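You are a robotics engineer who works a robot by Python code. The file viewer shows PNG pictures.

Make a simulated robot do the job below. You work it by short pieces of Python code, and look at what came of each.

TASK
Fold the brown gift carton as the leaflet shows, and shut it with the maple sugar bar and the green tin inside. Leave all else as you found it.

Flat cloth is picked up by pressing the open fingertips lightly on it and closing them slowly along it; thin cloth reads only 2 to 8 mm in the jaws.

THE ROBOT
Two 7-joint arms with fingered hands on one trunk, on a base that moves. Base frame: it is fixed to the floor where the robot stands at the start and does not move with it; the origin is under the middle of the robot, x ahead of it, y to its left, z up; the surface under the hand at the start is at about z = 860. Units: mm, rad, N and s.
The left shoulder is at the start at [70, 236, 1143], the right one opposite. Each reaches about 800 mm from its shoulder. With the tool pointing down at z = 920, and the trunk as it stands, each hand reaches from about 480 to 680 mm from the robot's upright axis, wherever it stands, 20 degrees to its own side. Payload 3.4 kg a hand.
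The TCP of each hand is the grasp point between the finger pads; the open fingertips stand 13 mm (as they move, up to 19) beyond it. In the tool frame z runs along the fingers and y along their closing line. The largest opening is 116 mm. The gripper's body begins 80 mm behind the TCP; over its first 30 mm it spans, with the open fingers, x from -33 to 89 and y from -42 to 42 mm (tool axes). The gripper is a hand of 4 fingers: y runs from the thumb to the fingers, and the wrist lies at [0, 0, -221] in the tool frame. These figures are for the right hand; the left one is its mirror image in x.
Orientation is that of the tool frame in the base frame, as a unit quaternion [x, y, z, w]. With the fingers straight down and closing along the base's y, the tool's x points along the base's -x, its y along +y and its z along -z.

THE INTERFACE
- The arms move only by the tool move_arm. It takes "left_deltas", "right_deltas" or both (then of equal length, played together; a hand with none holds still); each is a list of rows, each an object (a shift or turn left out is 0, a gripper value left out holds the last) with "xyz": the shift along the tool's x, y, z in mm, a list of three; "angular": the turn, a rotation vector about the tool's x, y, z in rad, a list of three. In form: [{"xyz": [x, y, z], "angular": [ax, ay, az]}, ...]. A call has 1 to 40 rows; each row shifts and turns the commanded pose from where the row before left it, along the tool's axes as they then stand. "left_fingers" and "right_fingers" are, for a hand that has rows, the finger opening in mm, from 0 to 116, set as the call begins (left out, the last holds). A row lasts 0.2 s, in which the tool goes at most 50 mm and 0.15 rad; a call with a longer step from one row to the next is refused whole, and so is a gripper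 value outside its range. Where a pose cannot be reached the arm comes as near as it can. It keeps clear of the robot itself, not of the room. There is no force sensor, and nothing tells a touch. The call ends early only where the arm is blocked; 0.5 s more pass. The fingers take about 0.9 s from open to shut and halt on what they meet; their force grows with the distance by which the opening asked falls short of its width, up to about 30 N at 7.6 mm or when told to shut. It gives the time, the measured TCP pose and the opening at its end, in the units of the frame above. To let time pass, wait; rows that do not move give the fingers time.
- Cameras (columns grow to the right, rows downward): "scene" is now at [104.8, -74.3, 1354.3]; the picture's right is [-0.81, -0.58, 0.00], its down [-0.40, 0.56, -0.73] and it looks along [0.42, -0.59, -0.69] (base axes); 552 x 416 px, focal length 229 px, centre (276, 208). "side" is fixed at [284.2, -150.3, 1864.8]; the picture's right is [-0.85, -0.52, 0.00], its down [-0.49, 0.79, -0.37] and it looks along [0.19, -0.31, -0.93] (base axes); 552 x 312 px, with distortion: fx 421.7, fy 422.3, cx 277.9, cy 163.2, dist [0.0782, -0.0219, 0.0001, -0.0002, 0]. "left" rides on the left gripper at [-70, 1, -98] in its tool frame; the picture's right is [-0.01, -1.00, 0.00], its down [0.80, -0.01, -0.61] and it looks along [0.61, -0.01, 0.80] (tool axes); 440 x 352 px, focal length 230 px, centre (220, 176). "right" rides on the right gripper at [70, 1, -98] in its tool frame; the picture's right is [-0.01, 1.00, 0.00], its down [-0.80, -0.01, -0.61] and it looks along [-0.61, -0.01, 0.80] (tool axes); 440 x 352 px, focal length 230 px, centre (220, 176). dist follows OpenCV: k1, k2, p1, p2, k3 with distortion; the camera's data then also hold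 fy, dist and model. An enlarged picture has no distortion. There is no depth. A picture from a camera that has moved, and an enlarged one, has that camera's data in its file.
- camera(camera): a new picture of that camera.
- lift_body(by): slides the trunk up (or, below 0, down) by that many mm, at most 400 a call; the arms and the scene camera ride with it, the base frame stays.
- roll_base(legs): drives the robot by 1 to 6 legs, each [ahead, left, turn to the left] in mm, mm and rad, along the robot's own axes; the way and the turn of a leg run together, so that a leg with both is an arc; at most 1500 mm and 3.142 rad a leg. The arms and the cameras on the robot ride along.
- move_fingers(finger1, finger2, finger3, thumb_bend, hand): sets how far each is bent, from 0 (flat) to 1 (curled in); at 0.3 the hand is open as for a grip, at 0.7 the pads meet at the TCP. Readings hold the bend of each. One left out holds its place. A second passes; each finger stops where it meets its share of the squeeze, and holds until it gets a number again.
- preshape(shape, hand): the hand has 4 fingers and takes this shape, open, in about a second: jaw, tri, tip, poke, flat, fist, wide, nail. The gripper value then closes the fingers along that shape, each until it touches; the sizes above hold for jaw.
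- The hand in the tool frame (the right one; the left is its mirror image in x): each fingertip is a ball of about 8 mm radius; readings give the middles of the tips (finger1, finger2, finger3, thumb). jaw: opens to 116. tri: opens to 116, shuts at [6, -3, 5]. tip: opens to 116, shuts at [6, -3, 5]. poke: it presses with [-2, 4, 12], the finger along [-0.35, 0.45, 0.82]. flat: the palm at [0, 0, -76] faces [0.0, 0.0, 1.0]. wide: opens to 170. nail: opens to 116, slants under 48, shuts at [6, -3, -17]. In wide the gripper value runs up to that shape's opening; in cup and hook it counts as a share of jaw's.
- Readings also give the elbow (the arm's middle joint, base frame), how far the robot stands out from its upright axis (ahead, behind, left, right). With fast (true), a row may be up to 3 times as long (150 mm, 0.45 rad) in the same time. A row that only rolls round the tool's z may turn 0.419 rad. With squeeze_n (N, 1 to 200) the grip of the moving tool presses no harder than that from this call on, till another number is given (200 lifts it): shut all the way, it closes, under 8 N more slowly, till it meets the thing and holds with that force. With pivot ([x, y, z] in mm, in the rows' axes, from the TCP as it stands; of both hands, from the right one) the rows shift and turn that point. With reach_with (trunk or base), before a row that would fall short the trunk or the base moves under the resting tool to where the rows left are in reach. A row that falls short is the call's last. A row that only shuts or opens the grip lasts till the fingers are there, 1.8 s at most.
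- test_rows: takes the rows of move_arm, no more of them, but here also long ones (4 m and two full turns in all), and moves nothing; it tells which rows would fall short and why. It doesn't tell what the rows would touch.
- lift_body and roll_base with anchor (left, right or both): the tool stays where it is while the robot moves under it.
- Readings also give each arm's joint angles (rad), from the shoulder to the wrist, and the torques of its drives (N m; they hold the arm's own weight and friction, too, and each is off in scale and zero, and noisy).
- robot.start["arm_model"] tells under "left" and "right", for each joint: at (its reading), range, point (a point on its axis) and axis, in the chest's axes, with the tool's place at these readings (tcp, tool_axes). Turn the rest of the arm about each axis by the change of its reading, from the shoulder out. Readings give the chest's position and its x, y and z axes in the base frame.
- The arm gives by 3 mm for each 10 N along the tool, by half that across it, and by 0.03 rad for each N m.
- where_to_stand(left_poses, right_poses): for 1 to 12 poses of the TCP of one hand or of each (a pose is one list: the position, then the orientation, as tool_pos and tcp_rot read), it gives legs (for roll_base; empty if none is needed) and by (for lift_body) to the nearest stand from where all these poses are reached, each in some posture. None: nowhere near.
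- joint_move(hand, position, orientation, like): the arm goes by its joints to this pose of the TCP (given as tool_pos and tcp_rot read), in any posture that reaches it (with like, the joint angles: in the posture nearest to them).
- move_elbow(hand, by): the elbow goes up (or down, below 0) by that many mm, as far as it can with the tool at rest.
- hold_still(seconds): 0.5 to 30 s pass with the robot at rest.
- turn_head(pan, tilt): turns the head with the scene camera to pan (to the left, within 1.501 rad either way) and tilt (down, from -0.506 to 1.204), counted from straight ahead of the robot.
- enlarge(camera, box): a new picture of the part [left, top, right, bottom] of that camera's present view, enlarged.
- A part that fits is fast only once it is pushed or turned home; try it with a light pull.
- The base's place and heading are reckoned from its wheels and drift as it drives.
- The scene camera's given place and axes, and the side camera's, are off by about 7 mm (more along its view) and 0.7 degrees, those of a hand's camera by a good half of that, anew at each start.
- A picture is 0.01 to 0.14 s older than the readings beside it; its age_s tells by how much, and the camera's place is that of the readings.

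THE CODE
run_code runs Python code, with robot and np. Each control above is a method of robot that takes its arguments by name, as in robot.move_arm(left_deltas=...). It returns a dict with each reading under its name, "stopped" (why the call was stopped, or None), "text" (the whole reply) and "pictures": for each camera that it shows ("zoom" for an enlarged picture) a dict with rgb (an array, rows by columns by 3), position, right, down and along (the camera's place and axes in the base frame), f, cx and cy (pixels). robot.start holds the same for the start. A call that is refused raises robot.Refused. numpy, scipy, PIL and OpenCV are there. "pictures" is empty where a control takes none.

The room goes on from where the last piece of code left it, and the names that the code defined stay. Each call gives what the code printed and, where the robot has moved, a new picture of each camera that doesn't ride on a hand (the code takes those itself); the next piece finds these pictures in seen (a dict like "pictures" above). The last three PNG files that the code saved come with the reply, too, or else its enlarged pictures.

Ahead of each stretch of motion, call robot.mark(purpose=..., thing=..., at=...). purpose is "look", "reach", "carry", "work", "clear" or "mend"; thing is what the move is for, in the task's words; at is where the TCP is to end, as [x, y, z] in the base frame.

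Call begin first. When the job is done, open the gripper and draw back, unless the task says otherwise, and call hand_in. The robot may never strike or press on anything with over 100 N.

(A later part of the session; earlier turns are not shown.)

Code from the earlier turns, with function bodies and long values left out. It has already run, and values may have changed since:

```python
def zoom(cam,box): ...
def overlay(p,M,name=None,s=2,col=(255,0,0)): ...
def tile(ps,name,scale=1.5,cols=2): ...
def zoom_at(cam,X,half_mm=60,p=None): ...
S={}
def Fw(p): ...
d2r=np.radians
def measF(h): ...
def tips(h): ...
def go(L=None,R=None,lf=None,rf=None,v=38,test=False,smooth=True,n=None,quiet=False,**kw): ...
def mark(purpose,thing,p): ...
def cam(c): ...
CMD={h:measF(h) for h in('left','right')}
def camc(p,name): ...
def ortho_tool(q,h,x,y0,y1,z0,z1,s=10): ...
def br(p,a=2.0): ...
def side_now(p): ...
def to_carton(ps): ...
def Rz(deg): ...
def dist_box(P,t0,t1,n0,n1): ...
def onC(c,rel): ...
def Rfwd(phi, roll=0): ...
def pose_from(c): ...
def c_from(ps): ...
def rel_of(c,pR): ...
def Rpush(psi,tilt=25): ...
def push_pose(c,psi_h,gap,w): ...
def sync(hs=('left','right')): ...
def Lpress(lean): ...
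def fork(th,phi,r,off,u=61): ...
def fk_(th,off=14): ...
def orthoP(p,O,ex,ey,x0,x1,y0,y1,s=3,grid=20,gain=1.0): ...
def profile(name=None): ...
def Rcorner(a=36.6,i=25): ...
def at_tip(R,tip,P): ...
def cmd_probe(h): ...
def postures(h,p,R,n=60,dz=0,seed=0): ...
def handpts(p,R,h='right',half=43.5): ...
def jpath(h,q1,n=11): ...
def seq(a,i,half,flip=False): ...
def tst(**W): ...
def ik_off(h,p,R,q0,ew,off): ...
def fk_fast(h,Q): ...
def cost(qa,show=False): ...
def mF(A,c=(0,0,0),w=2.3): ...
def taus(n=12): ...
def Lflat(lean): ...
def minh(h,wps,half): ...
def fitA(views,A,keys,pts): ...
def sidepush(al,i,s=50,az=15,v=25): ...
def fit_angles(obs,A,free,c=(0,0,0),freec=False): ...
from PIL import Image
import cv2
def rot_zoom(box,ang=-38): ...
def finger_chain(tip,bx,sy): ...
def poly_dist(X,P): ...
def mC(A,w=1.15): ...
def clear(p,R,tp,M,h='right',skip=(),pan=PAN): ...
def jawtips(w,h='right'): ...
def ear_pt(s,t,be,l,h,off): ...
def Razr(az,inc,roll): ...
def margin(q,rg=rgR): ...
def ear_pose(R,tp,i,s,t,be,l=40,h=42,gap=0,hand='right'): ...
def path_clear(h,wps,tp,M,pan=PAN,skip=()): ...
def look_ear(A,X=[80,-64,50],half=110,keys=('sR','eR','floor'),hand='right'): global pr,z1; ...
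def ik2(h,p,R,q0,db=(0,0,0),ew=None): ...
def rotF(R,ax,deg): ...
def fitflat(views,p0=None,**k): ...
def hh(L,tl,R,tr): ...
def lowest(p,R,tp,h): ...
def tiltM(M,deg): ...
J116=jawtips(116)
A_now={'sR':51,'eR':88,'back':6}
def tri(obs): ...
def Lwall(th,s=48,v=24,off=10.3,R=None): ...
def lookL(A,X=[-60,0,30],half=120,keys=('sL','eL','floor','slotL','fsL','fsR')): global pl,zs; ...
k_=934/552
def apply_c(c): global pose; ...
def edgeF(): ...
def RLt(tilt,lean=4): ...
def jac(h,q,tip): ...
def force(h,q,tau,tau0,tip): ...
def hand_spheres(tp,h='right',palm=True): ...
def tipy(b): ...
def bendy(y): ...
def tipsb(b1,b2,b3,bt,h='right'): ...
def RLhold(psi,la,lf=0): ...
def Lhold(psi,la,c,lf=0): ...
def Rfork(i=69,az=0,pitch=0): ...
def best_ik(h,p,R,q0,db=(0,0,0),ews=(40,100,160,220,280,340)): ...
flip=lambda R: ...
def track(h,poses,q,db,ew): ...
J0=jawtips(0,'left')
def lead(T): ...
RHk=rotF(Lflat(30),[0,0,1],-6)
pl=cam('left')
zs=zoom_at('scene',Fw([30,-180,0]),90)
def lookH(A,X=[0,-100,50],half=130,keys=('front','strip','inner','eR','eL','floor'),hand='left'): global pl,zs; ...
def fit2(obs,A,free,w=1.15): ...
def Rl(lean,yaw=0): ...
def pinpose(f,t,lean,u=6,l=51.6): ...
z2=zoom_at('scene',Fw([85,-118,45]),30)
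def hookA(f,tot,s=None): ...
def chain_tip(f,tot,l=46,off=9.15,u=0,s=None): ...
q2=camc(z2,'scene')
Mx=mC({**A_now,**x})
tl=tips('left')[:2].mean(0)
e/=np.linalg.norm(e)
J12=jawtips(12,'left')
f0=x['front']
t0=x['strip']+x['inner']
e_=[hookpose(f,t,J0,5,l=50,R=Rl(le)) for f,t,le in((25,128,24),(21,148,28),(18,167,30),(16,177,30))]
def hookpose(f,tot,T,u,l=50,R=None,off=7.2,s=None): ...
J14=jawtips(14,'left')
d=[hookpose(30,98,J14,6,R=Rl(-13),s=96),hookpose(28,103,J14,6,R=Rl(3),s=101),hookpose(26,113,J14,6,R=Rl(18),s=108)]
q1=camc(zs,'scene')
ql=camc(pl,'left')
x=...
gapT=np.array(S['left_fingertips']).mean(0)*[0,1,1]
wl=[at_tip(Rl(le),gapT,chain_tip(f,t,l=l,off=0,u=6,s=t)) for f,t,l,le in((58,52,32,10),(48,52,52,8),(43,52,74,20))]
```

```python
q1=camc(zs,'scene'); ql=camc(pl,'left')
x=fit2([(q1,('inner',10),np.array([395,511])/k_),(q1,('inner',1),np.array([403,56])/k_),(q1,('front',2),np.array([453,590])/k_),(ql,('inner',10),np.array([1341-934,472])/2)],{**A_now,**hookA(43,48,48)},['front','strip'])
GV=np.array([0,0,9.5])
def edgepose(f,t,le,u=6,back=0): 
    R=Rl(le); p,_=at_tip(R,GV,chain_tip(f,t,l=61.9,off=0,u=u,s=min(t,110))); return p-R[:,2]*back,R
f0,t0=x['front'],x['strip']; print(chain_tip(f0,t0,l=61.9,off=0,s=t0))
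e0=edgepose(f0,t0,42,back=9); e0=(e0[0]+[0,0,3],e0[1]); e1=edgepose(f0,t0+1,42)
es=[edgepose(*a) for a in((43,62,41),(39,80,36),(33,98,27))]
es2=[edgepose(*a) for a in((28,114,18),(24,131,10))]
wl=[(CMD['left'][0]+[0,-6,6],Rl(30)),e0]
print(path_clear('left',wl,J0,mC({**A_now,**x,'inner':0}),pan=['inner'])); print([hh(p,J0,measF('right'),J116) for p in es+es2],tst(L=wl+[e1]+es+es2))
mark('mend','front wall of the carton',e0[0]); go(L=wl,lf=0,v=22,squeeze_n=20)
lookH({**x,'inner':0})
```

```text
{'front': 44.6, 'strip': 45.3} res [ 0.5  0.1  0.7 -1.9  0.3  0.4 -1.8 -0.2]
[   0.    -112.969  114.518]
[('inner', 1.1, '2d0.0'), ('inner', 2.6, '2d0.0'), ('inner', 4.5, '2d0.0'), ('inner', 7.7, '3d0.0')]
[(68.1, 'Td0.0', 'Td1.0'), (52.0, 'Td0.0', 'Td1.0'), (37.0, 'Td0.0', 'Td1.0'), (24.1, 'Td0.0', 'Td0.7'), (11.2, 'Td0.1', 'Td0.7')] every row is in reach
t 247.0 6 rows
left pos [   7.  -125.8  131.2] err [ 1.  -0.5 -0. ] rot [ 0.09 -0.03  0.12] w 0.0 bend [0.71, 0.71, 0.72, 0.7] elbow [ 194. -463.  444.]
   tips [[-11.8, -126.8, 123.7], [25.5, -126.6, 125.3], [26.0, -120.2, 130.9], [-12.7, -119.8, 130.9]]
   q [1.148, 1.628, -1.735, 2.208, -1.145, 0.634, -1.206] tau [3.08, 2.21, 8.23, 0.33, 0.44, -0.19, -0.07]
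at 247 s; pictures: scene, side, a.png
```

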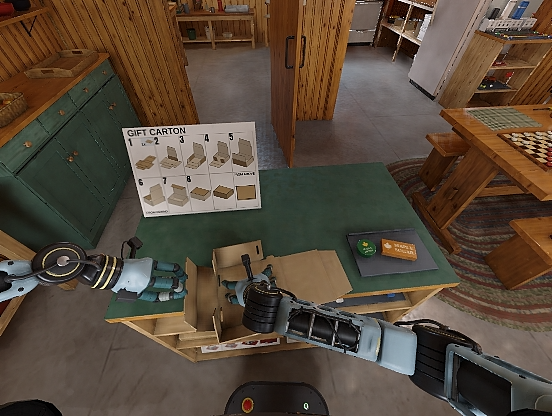

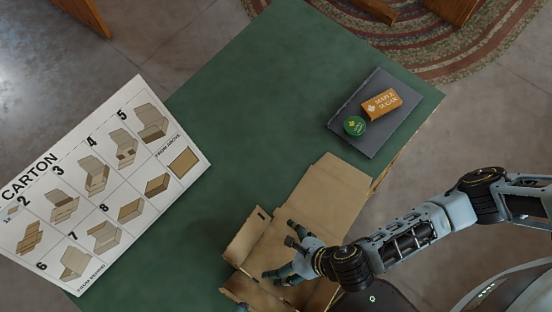

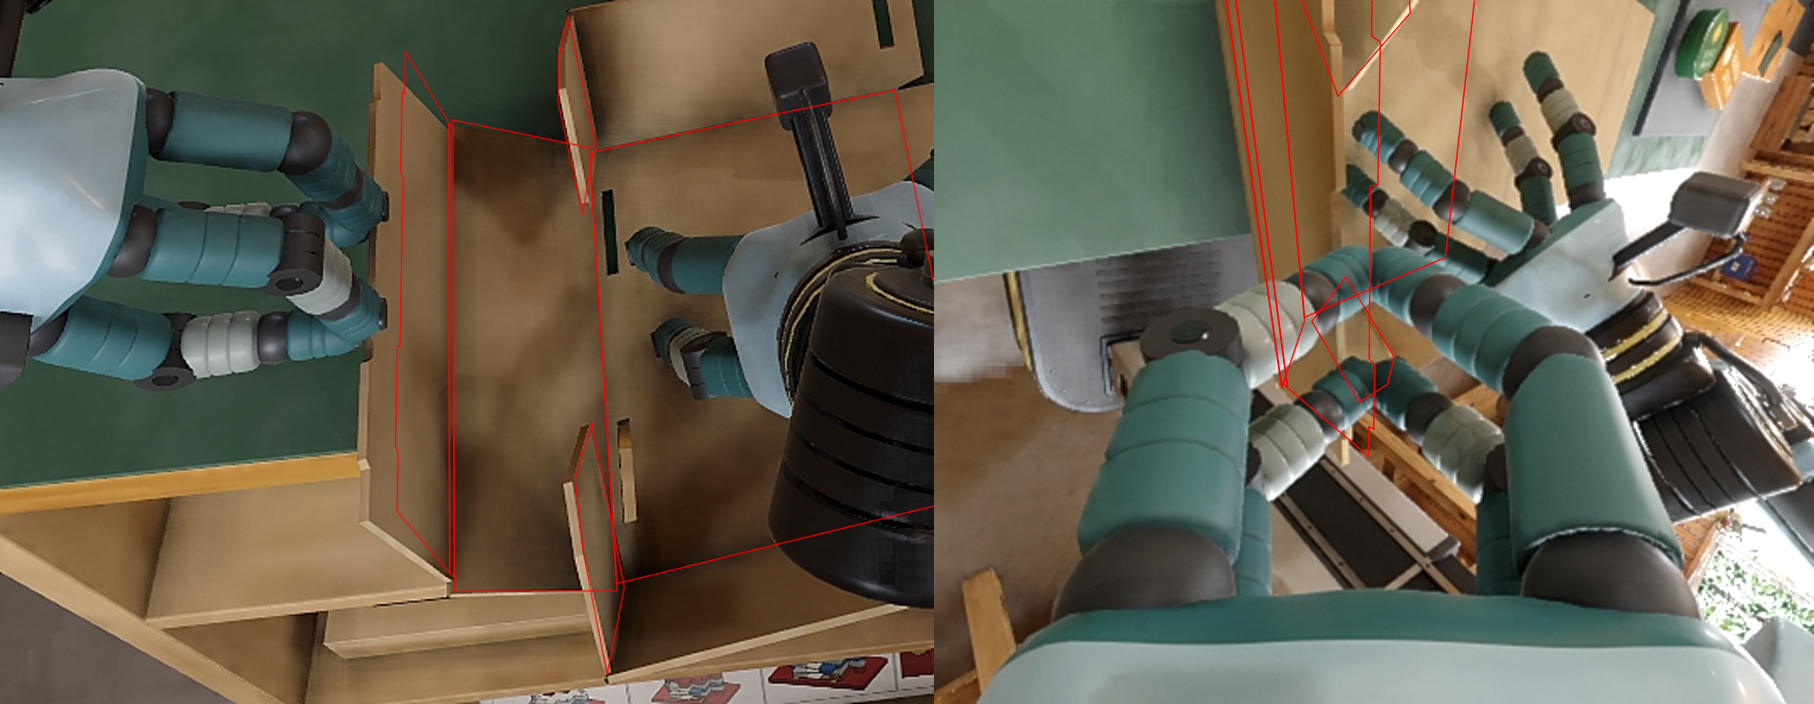

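```python
q1=camc(zs,'scene'); ql=camc(pl,'left')
x=fit2([(q1,('inner',10),np.array([365,521])/k_),(q1,('inner',1),np.array([379,64])/k_),(q1,('front',2),np.array([449,595])/k_)],{**A_now,**hookA(43,40,40)},['front','strip'])
print(chain_tip(x['front'],x['strip'],l=61.9,off=0,s=x['strip']),S['left_fingertips'])
zz=zoom('left',[150,90,290,220]); P,R=measF('left')
im=orthoP(camc(zz,'left'),P+R@np.array([-19,0,0.]),R[:,1],R[:,2],-35,35,-30,25,12,5,1.6)
Image.fromarray(np.hstack([im,cv2.resize(br(zz,1.5)['rgb'],(825,660))])).save('a.png')
```

```text
{'front': 41.0, 'strip': 42.4} res [ 0.   0.6 -0.1 -0.9 -0.3  0.1]
[   0.    -123.515  111.048] [[-18.8, 5.7, 5.0], [18.5, 4.6, 3.9], [19.0, -3.9, 4.0], [-19.7, -4.3, 4.3]]
Traceback (most recent call last):
  File "code150", line 6, in <module>
    Image.fromarray(np.hstack([im,cv2.resize(br(zz,1.5)['rgb'],(825,660))])).save('a.png')
                                             ~~~~~~~~~~^^^^^^^
IndexError: only integers, slices (`:`), ellipsis (`...`), numpy.newaxis (`None`) and integer or boolean arrays are valid indices
at 247 s; pictures: 726_zoom.png
```

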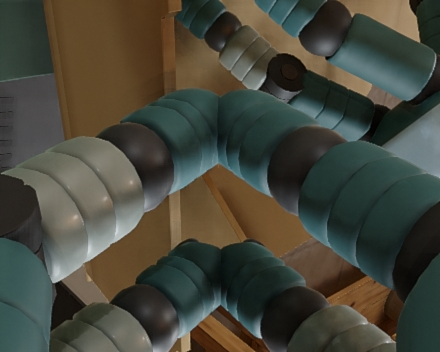

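```python
GV=np.array([0,0,7.5]); f0,t0=x['front'],x['strip']; J4=jawtips(4,'left')
e0=edgepose(f0,t0,44,back=9); e0=(e0[0]+[0,-3,0],e0[1]); e1=edgepose(f0,t0+2,44)
es=[edgepose(*a) for a in((42,62,42),(39,80,36),(33,98,27))]
print(path_clear('left',[e0,e1],J4,mC({**A_now,**x,'inner':0}),pan=['inner']),(e1[0]+np.array(J4)@e1[1].T).round(1))
mark('work','front wall of the carton',es[-1][0])
go(L=[e0],n=3,lf=4,squeeze_n=200,quiet=True); print(S['left_fingertips'])
go(L=[e1]+es,v=14); print(S['left_fingertips'])
lookH(hookA(33,98,98))
```

```text
[('inner', -2.0, '1d0.0')] [[ -13.  -130.1  106.1]
 [  25.  -130.1  106.1]
 [  25.  -115.7  120. ]
 [ -13.  -115.7  120. ]]
[[-19.1, 11.1, 4.4], [19.1, 10.7, 5.0], [19.5, -10.0, 3.2], [-19.3, -9.7, 4.1]]
t 250.9 11 rows
left pos [  5.8 -78.3  95.6] err [-0.2  1.5  1.3] rot [0.18 0.2  0.28] w 2.4 bend [0.68, 0.69, 0.69, 0.7] elbow [ 126. -433.  418.]
   tips [[-13.4, -86.0, 85.7], [24.9, -85.5, 86.2], [24.3, -67.6, 95.4], [-11.9, -68.2, 95.2]]
   q [1.278, 1.339, -1.852, 2.241, -1.782, 0.742, -0.466] tau [3.99, 0.87, 7.4, 0.56, 0.16, -0.35, -0.02]
[[-19.2, 11.3, 5.4], [19.1, 10.7, 5.0], [18.6, -9.4, 5.0], [-17.6, -8.9, 5.1]]
at 251 s; pictures: scene, side, a.png
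```

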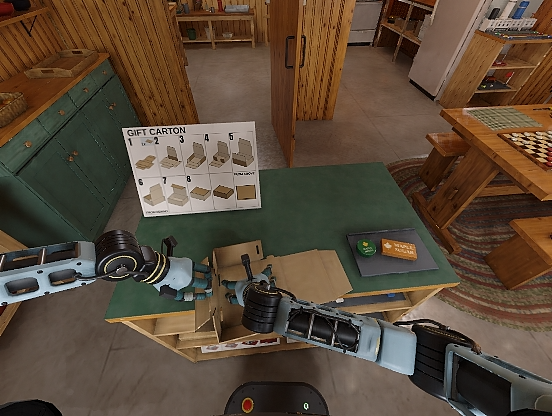

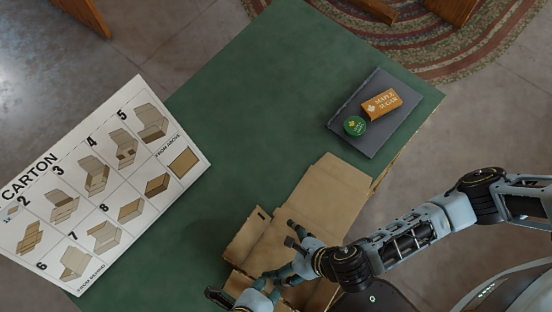

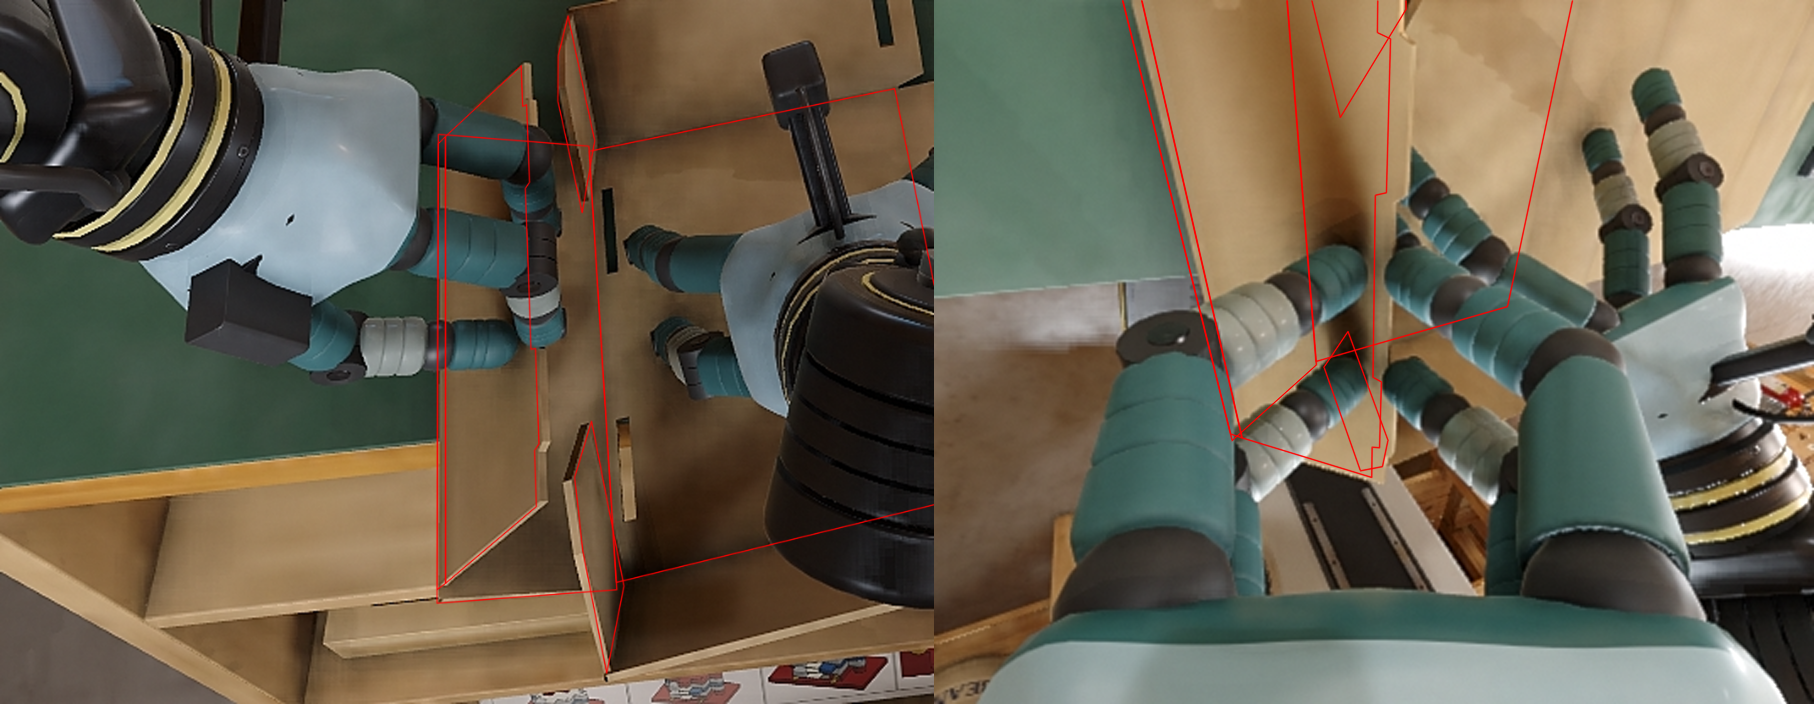

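```python
es2=[edgepose(*a,u=5) for a in((27,113,20),(23,128,14),(20,144,14))]
print([hh(p,J4,measF('right'),J116) for p in es2])
for f,t,le,l in((18,160,22,54),(16,172,28,51),(14,180,31,50)):
    p=hookpose(f,t,J4,5,l=l,R=Rl(le),off=8); print(f,t,hh(p,J4,measF('right'),J116),clear(*p,J4,mC({**A_now,**hookA(f,t)}),'left',pan=['eR','eL','strip']))
t_=tst(L=es2); print(t_)
mark('work','front wall of the carton',es2[-1][0]); go(L=es2,v=12); print(S['left_fingertips'])
print(force('left',S['left_joint angles'],S['left_joint torques'],[5.2,0.9,8.3,0.4,0.2,-0.3,0.0],[0,0,5]))
lookH(hookA(20,144))
```

```text
[(22.9, 'Td0.0', 'Td0.7'), (11.9, 'Td0.0', 'Td0.6'), (2.0, 'Td0.1', 'Td0.4')]
18 160 (-1.7, 'Td0.1', 'Td0.3') {'eR': (11.1, '2d0.0'), 'eL': (17.7, '1d0.0'), 'strip': (25.8, '1d0.9')}
16 172 (0.8, 'Td0.3', 'Td0.3') {'eR': (11.7, '3d0.1'), 'eL': (18.3, 'Td0.1'), 'strip': (12.1, '1d1.0')}
14 180 (2.9, 'Td0.3', 'Td0.1') {'eR': (10.6, '3d0.3'), 'eL': (17.5, 'Td0.3'), 'strip': (4.7, '1d1.0')}
every row is in reach
t 253.0 7 rows
left pos [  6.  -65.6  53.4] err [1.  0.4 1.2] rot [0.02 0.08 0.05] w 3.7 bend [0.69, 0.69, 0.69, 0.69] elbow [  75. -386.  393.]
   tips [[-13.6, -73.0, 48.1], [25.2, -73.9, 47.4], [24.6, -55.3, 50.8], [-12.1, -55.4, 50.5]]
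   q [1.246, 1.079, -1.868, 2.142, -1.998, 0.941, -0.18] tau [5.47, 0.47, 6.56, 0.59, 0.22, -0.16, 0.03]
[[-19.6, 8.4, 3.4], [19.2, 9.5, 3.8], [18.6, -9.4, 5.0], [-18.1, -9.2, 5.3]]
(array([ 0.6, -0.1, -1.4]), array([-0.9,  0.4,  1.1, -0.2,  0.1, -0. , -0. ]))
at 253 s; pictures: scene, side, a.png
```

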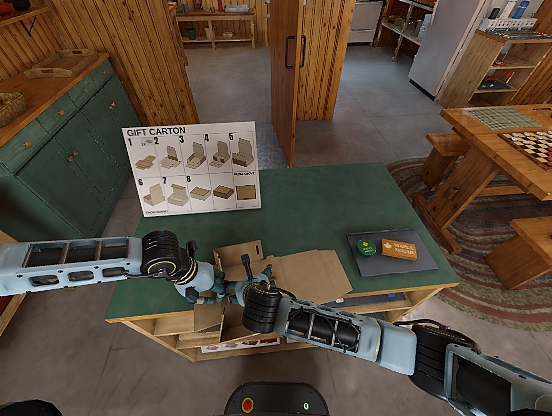

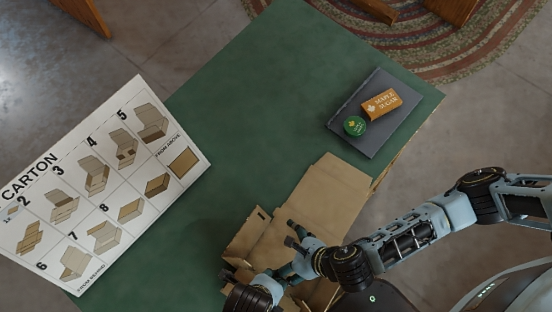

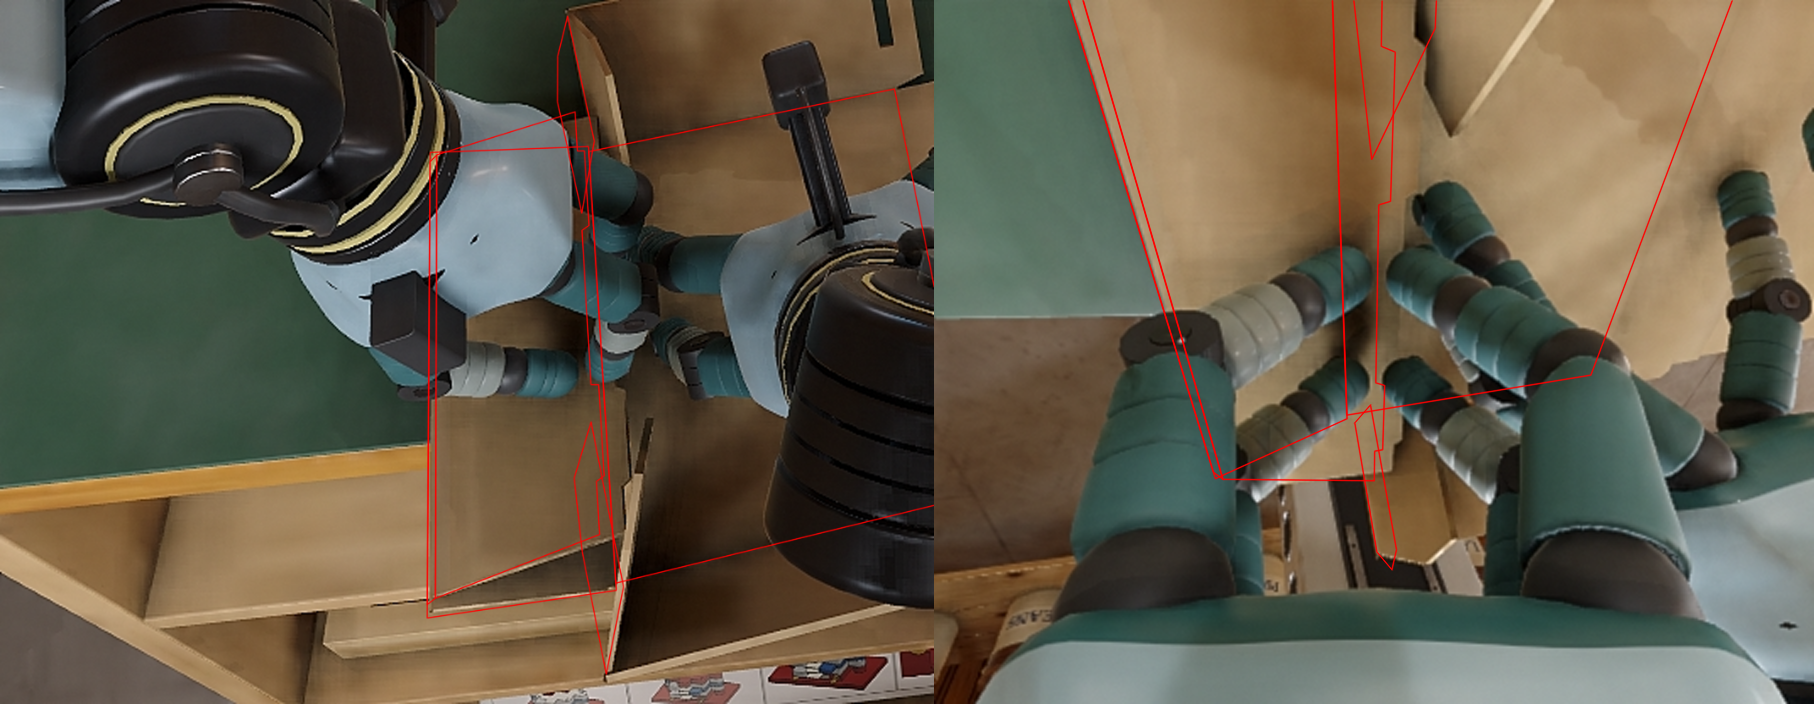

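```python
z2=zoom_at('scene',Fw([85,-122,35]),18); z3=zoom('left',[110,190,200,270]); z4=zoom_at('side',Fw([-84,-120,35]),30)
q1=camc(zs,'scene'); ql=camc(pl,'left')
x=fit2([(q1,('inner',10),np.array([622,531])/k_),(q1,('front',2),np.array([432,611])/k_),(q1,('inner',1),np.array([596,117])/k_),(ql,('inner',10),np.array([1418-934,472])/2)],{**A_now,**hookA(25,144,130)},['front','strip','inner'])
M=mF({**A_now,**x},w=1.15); M={k:M[k] for k in('front','strip','inner')}
tile([z2,z3,z4,{'rgb':overlay(camc(z2,'scene'),M,s=1)}],'a.png',1.6,2)
```

```text
{'front': 32.1, 'strip': 140.5, 'inner': 0.0} res [ 2.8 -1.2  1.4 -2.4  1.8 -4.1 -8.6  1.2]
at 253 s; pictures: a.png
```

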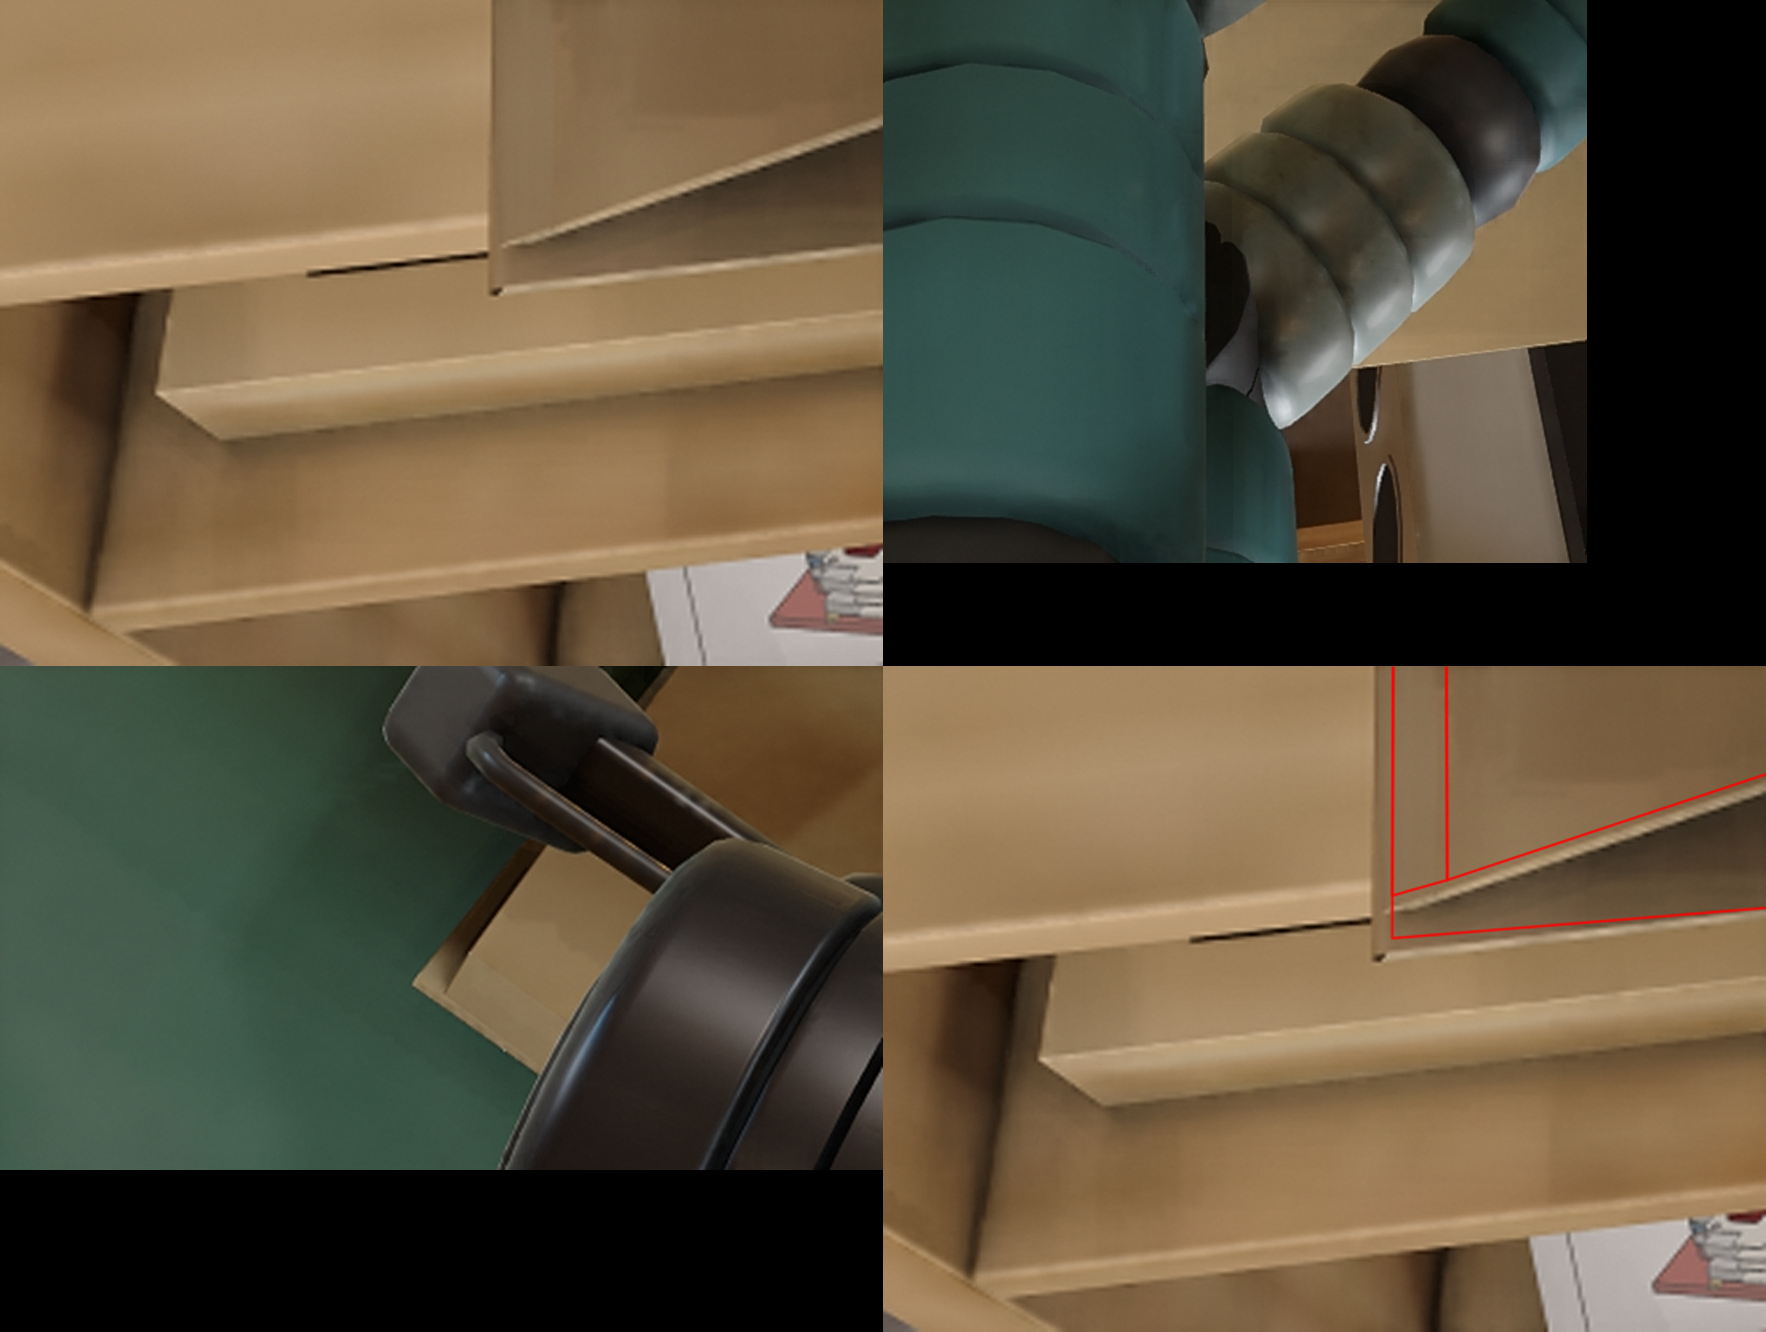

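```python
es3=[hookpose(f,t,J4,5,l=l,R=Rl(le),off=7.5,s=min(t,158)) for f,t,le,l in((26,150,22,52),(20,163,28,47),(15,174,31,44),(11,183,32,43))]
print([hh(p,J4,measF('right'),J116) for p in es3],[p[0].round(0) for p in es3]); t_=tst(L=es3); print(t_)
mark('work','front wall of the carton',es3[-1][0]); go(L=es3,v=12); print(S['left_fingertips'])
print(force('left',S['left_joint angles'],S['left_joint torques'],[4.6,1.5,7.2,0.6,0.25,-0.3,0.0],[0,8,5]))
lookH({'front':11,'strip':158,'inner':25}); z2=zoom_at('scene',Fw([85,-100,15]),36); z4=zoom_at('side',Fw([-84,-100,15]),40); tile([z2,z4],'b.png',1.6,2)
```

```text
[(-3.3, 'Td0.0', 'Td0.3'), (2.2, 'Td0.1', 'Td0.1'), (6.0, 'Td0.3', 'Td0.1'), (7.6, 'Td0.4', 'Td0.1')] [array([  5., -60.,  49.]), array([  5., -68.,  38.]), array([  5., -73.,  29.]), array([  5., -75.,  21.])]
every row is in reach
t 255.0 7 rows
left pos [  5.4 -71.6  23.5] err [0.4 3.4 2.5] rot [ 0.16 -0.14  0.16] w 4.2 bend [0.7, 0.7, 0.69, 0.68] elbow [ 110. -414.  391.]
   tips [[-13.3, -76.2, 16.1], [24.7, -76.2, 15.8], [24.0, -60.9, 24.3], [-12.4, -61.4, 25.8]]
   q [1.096, 1.22, -1.892, 2.026, -1.749, 0.482, -0.623] tau [3.95, 2.74, 5.68, -0.32, 0.01, 0.14, 0.02]
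[[-18.7, 7.8, 3.8], [19.3, 8.1, 4.1], [18.6, -9.4, 5.0], [-17.7, -9.9, 3.5]]
(array([-0.1, -2. , -2.1]), array([-0.1, -0.3,  0.6, -0.1,  0.1,  0.1, -0. ]))
at 255 s; pictures: scene, side, a.png, b.png
```

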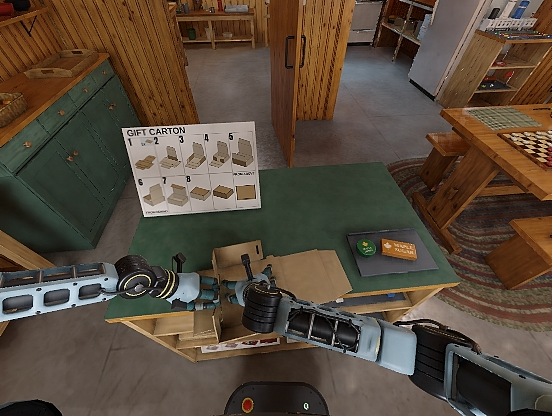

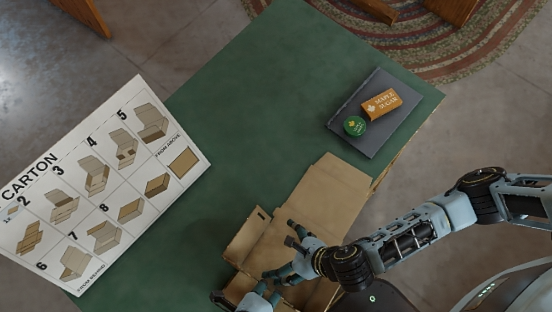

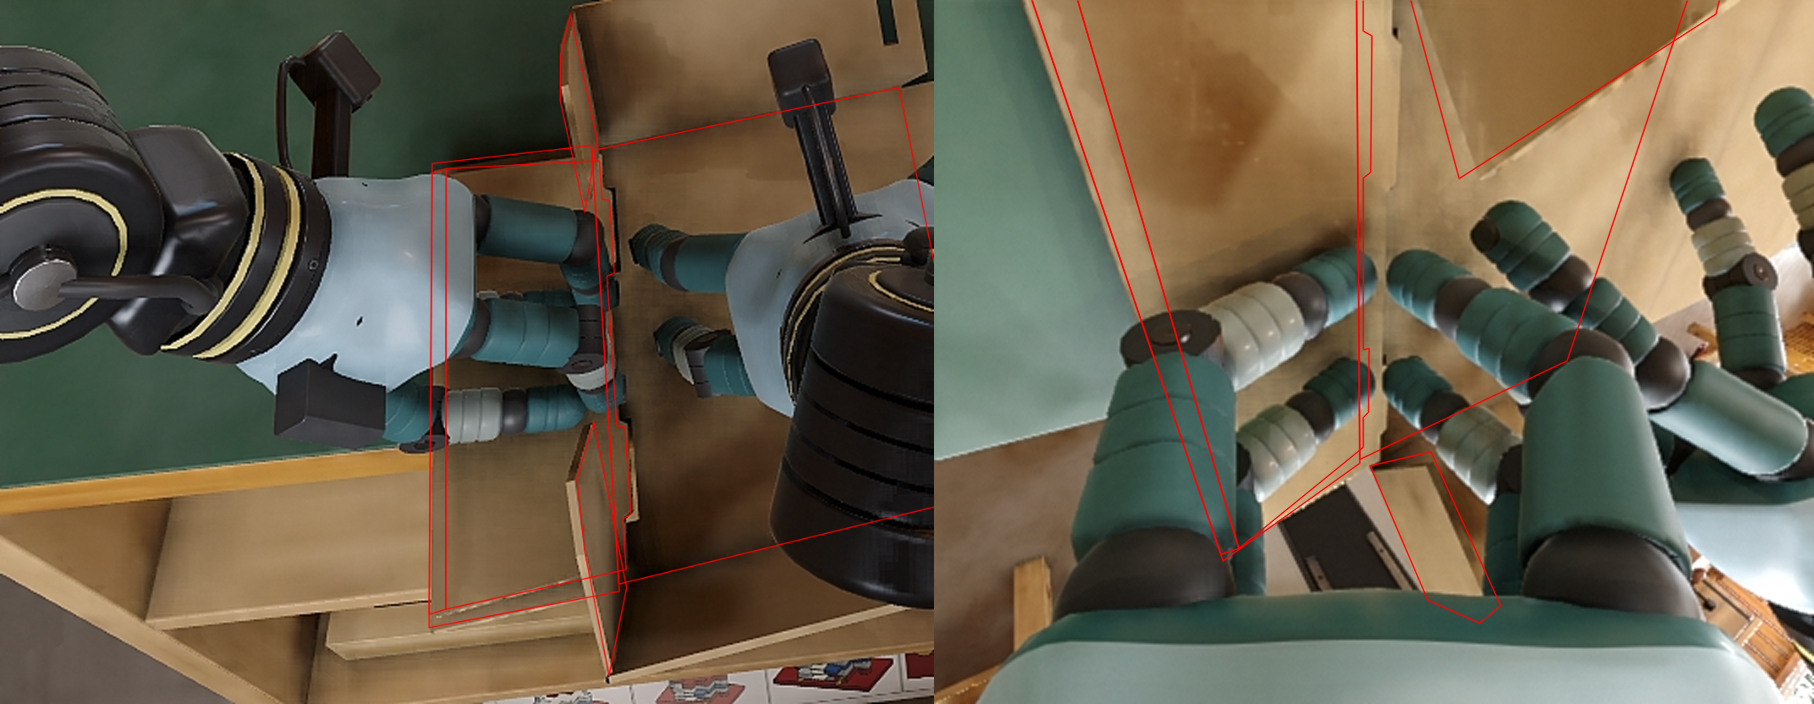

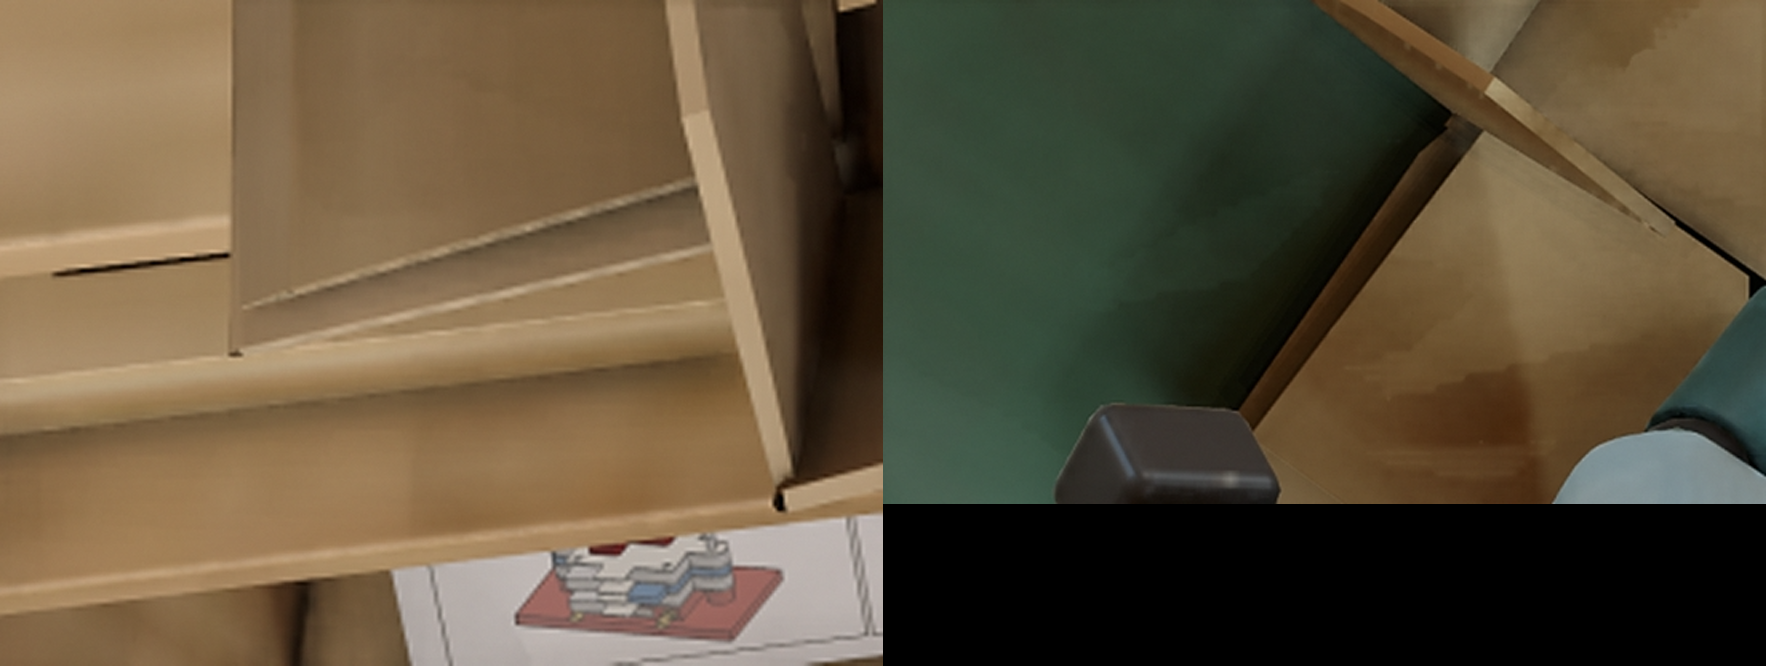

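```python
rel=[hookpose(f,t,J4,5,l=l,R=Rl(30),off=8,s=t) for f,t,l in((12,165,43),(20,143,43),(26,120,43),(30,98,43))]
rel.append((rel[-1][0]+[-8,-38,18],Rl(24)))
print([hh(p,J4,measF('right'),J116) for p in rel],tst(L=rel))
mark('clear','front wall of the carton',rel[-1][0]); go(L=rel,v=26)
lookH({'front':30,'strip':84,'inner':0})
```

```text
[(9.9, 'Td0.1', 'Td0.1'), (15.2, 'Td0.0', 'Td0.3'), (27.1, 'Td0.0', 'Td0.6'), (42.0, 'Td0.0', 'Td0.7'), (83.2, '3d0.0', 'Td1.0')] every row is in reach
t 257.2 7 rows
left pos [  -3.4 -130.5  105.1] err [-0.4  0.3  0.7] rot [0.26 0.06 0.14] w 4.4 bend [0.69, 0.68, 0.69, 0.68] elbow [ 155. -450.  436.]
   tips [[-22.6, -137.3, 96.3], [15.7, -137.8, 96.6], [15.2, -119.8, 104.4], [-21.1, -120.1, 106.0]]
   q [1.244, 1.485, -1.766, 2.238, -1.662, 0.829, -0.656] tau [3.9, 1.95, 8.38, 0.19, 0.29, -0.32, 0.03]
at 257 s; pictures: scene, side, a.png
```

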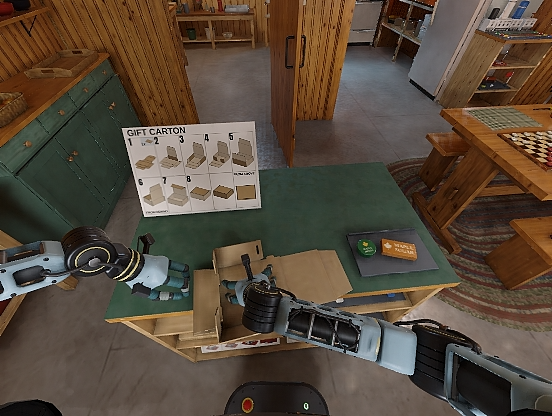

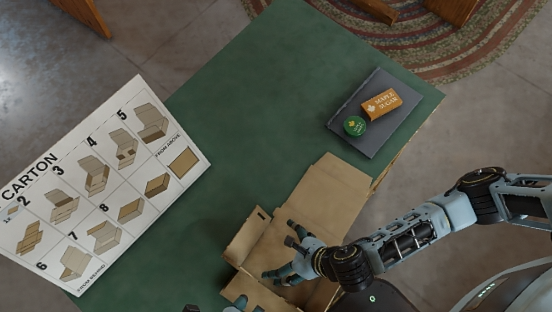

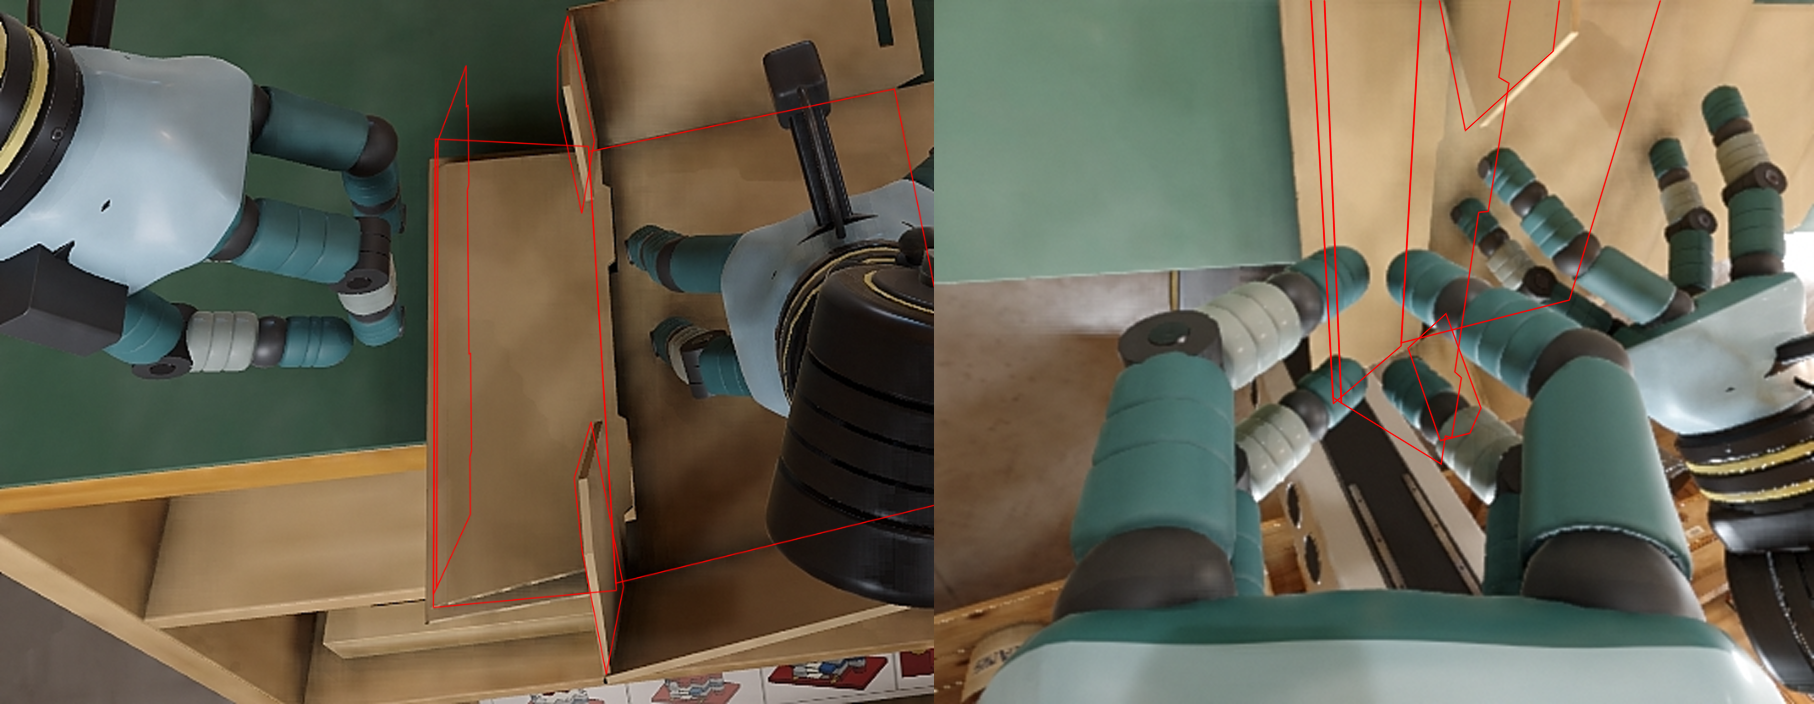

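```python
z2=zoom_at('side',Fw([-70,-64,8]),28); z3=zoom_at('left',Fw([-65,-64,10]),35); z4=zoom_at('right',Fw([-65,-64,10]),40); z5=zoom_at('scene',Fw([65,-64,10]),30)
tile([z2,z3,z4,z5],'a.png',1.7,2)
```

```text
at 257 s; pictures: a.png
```

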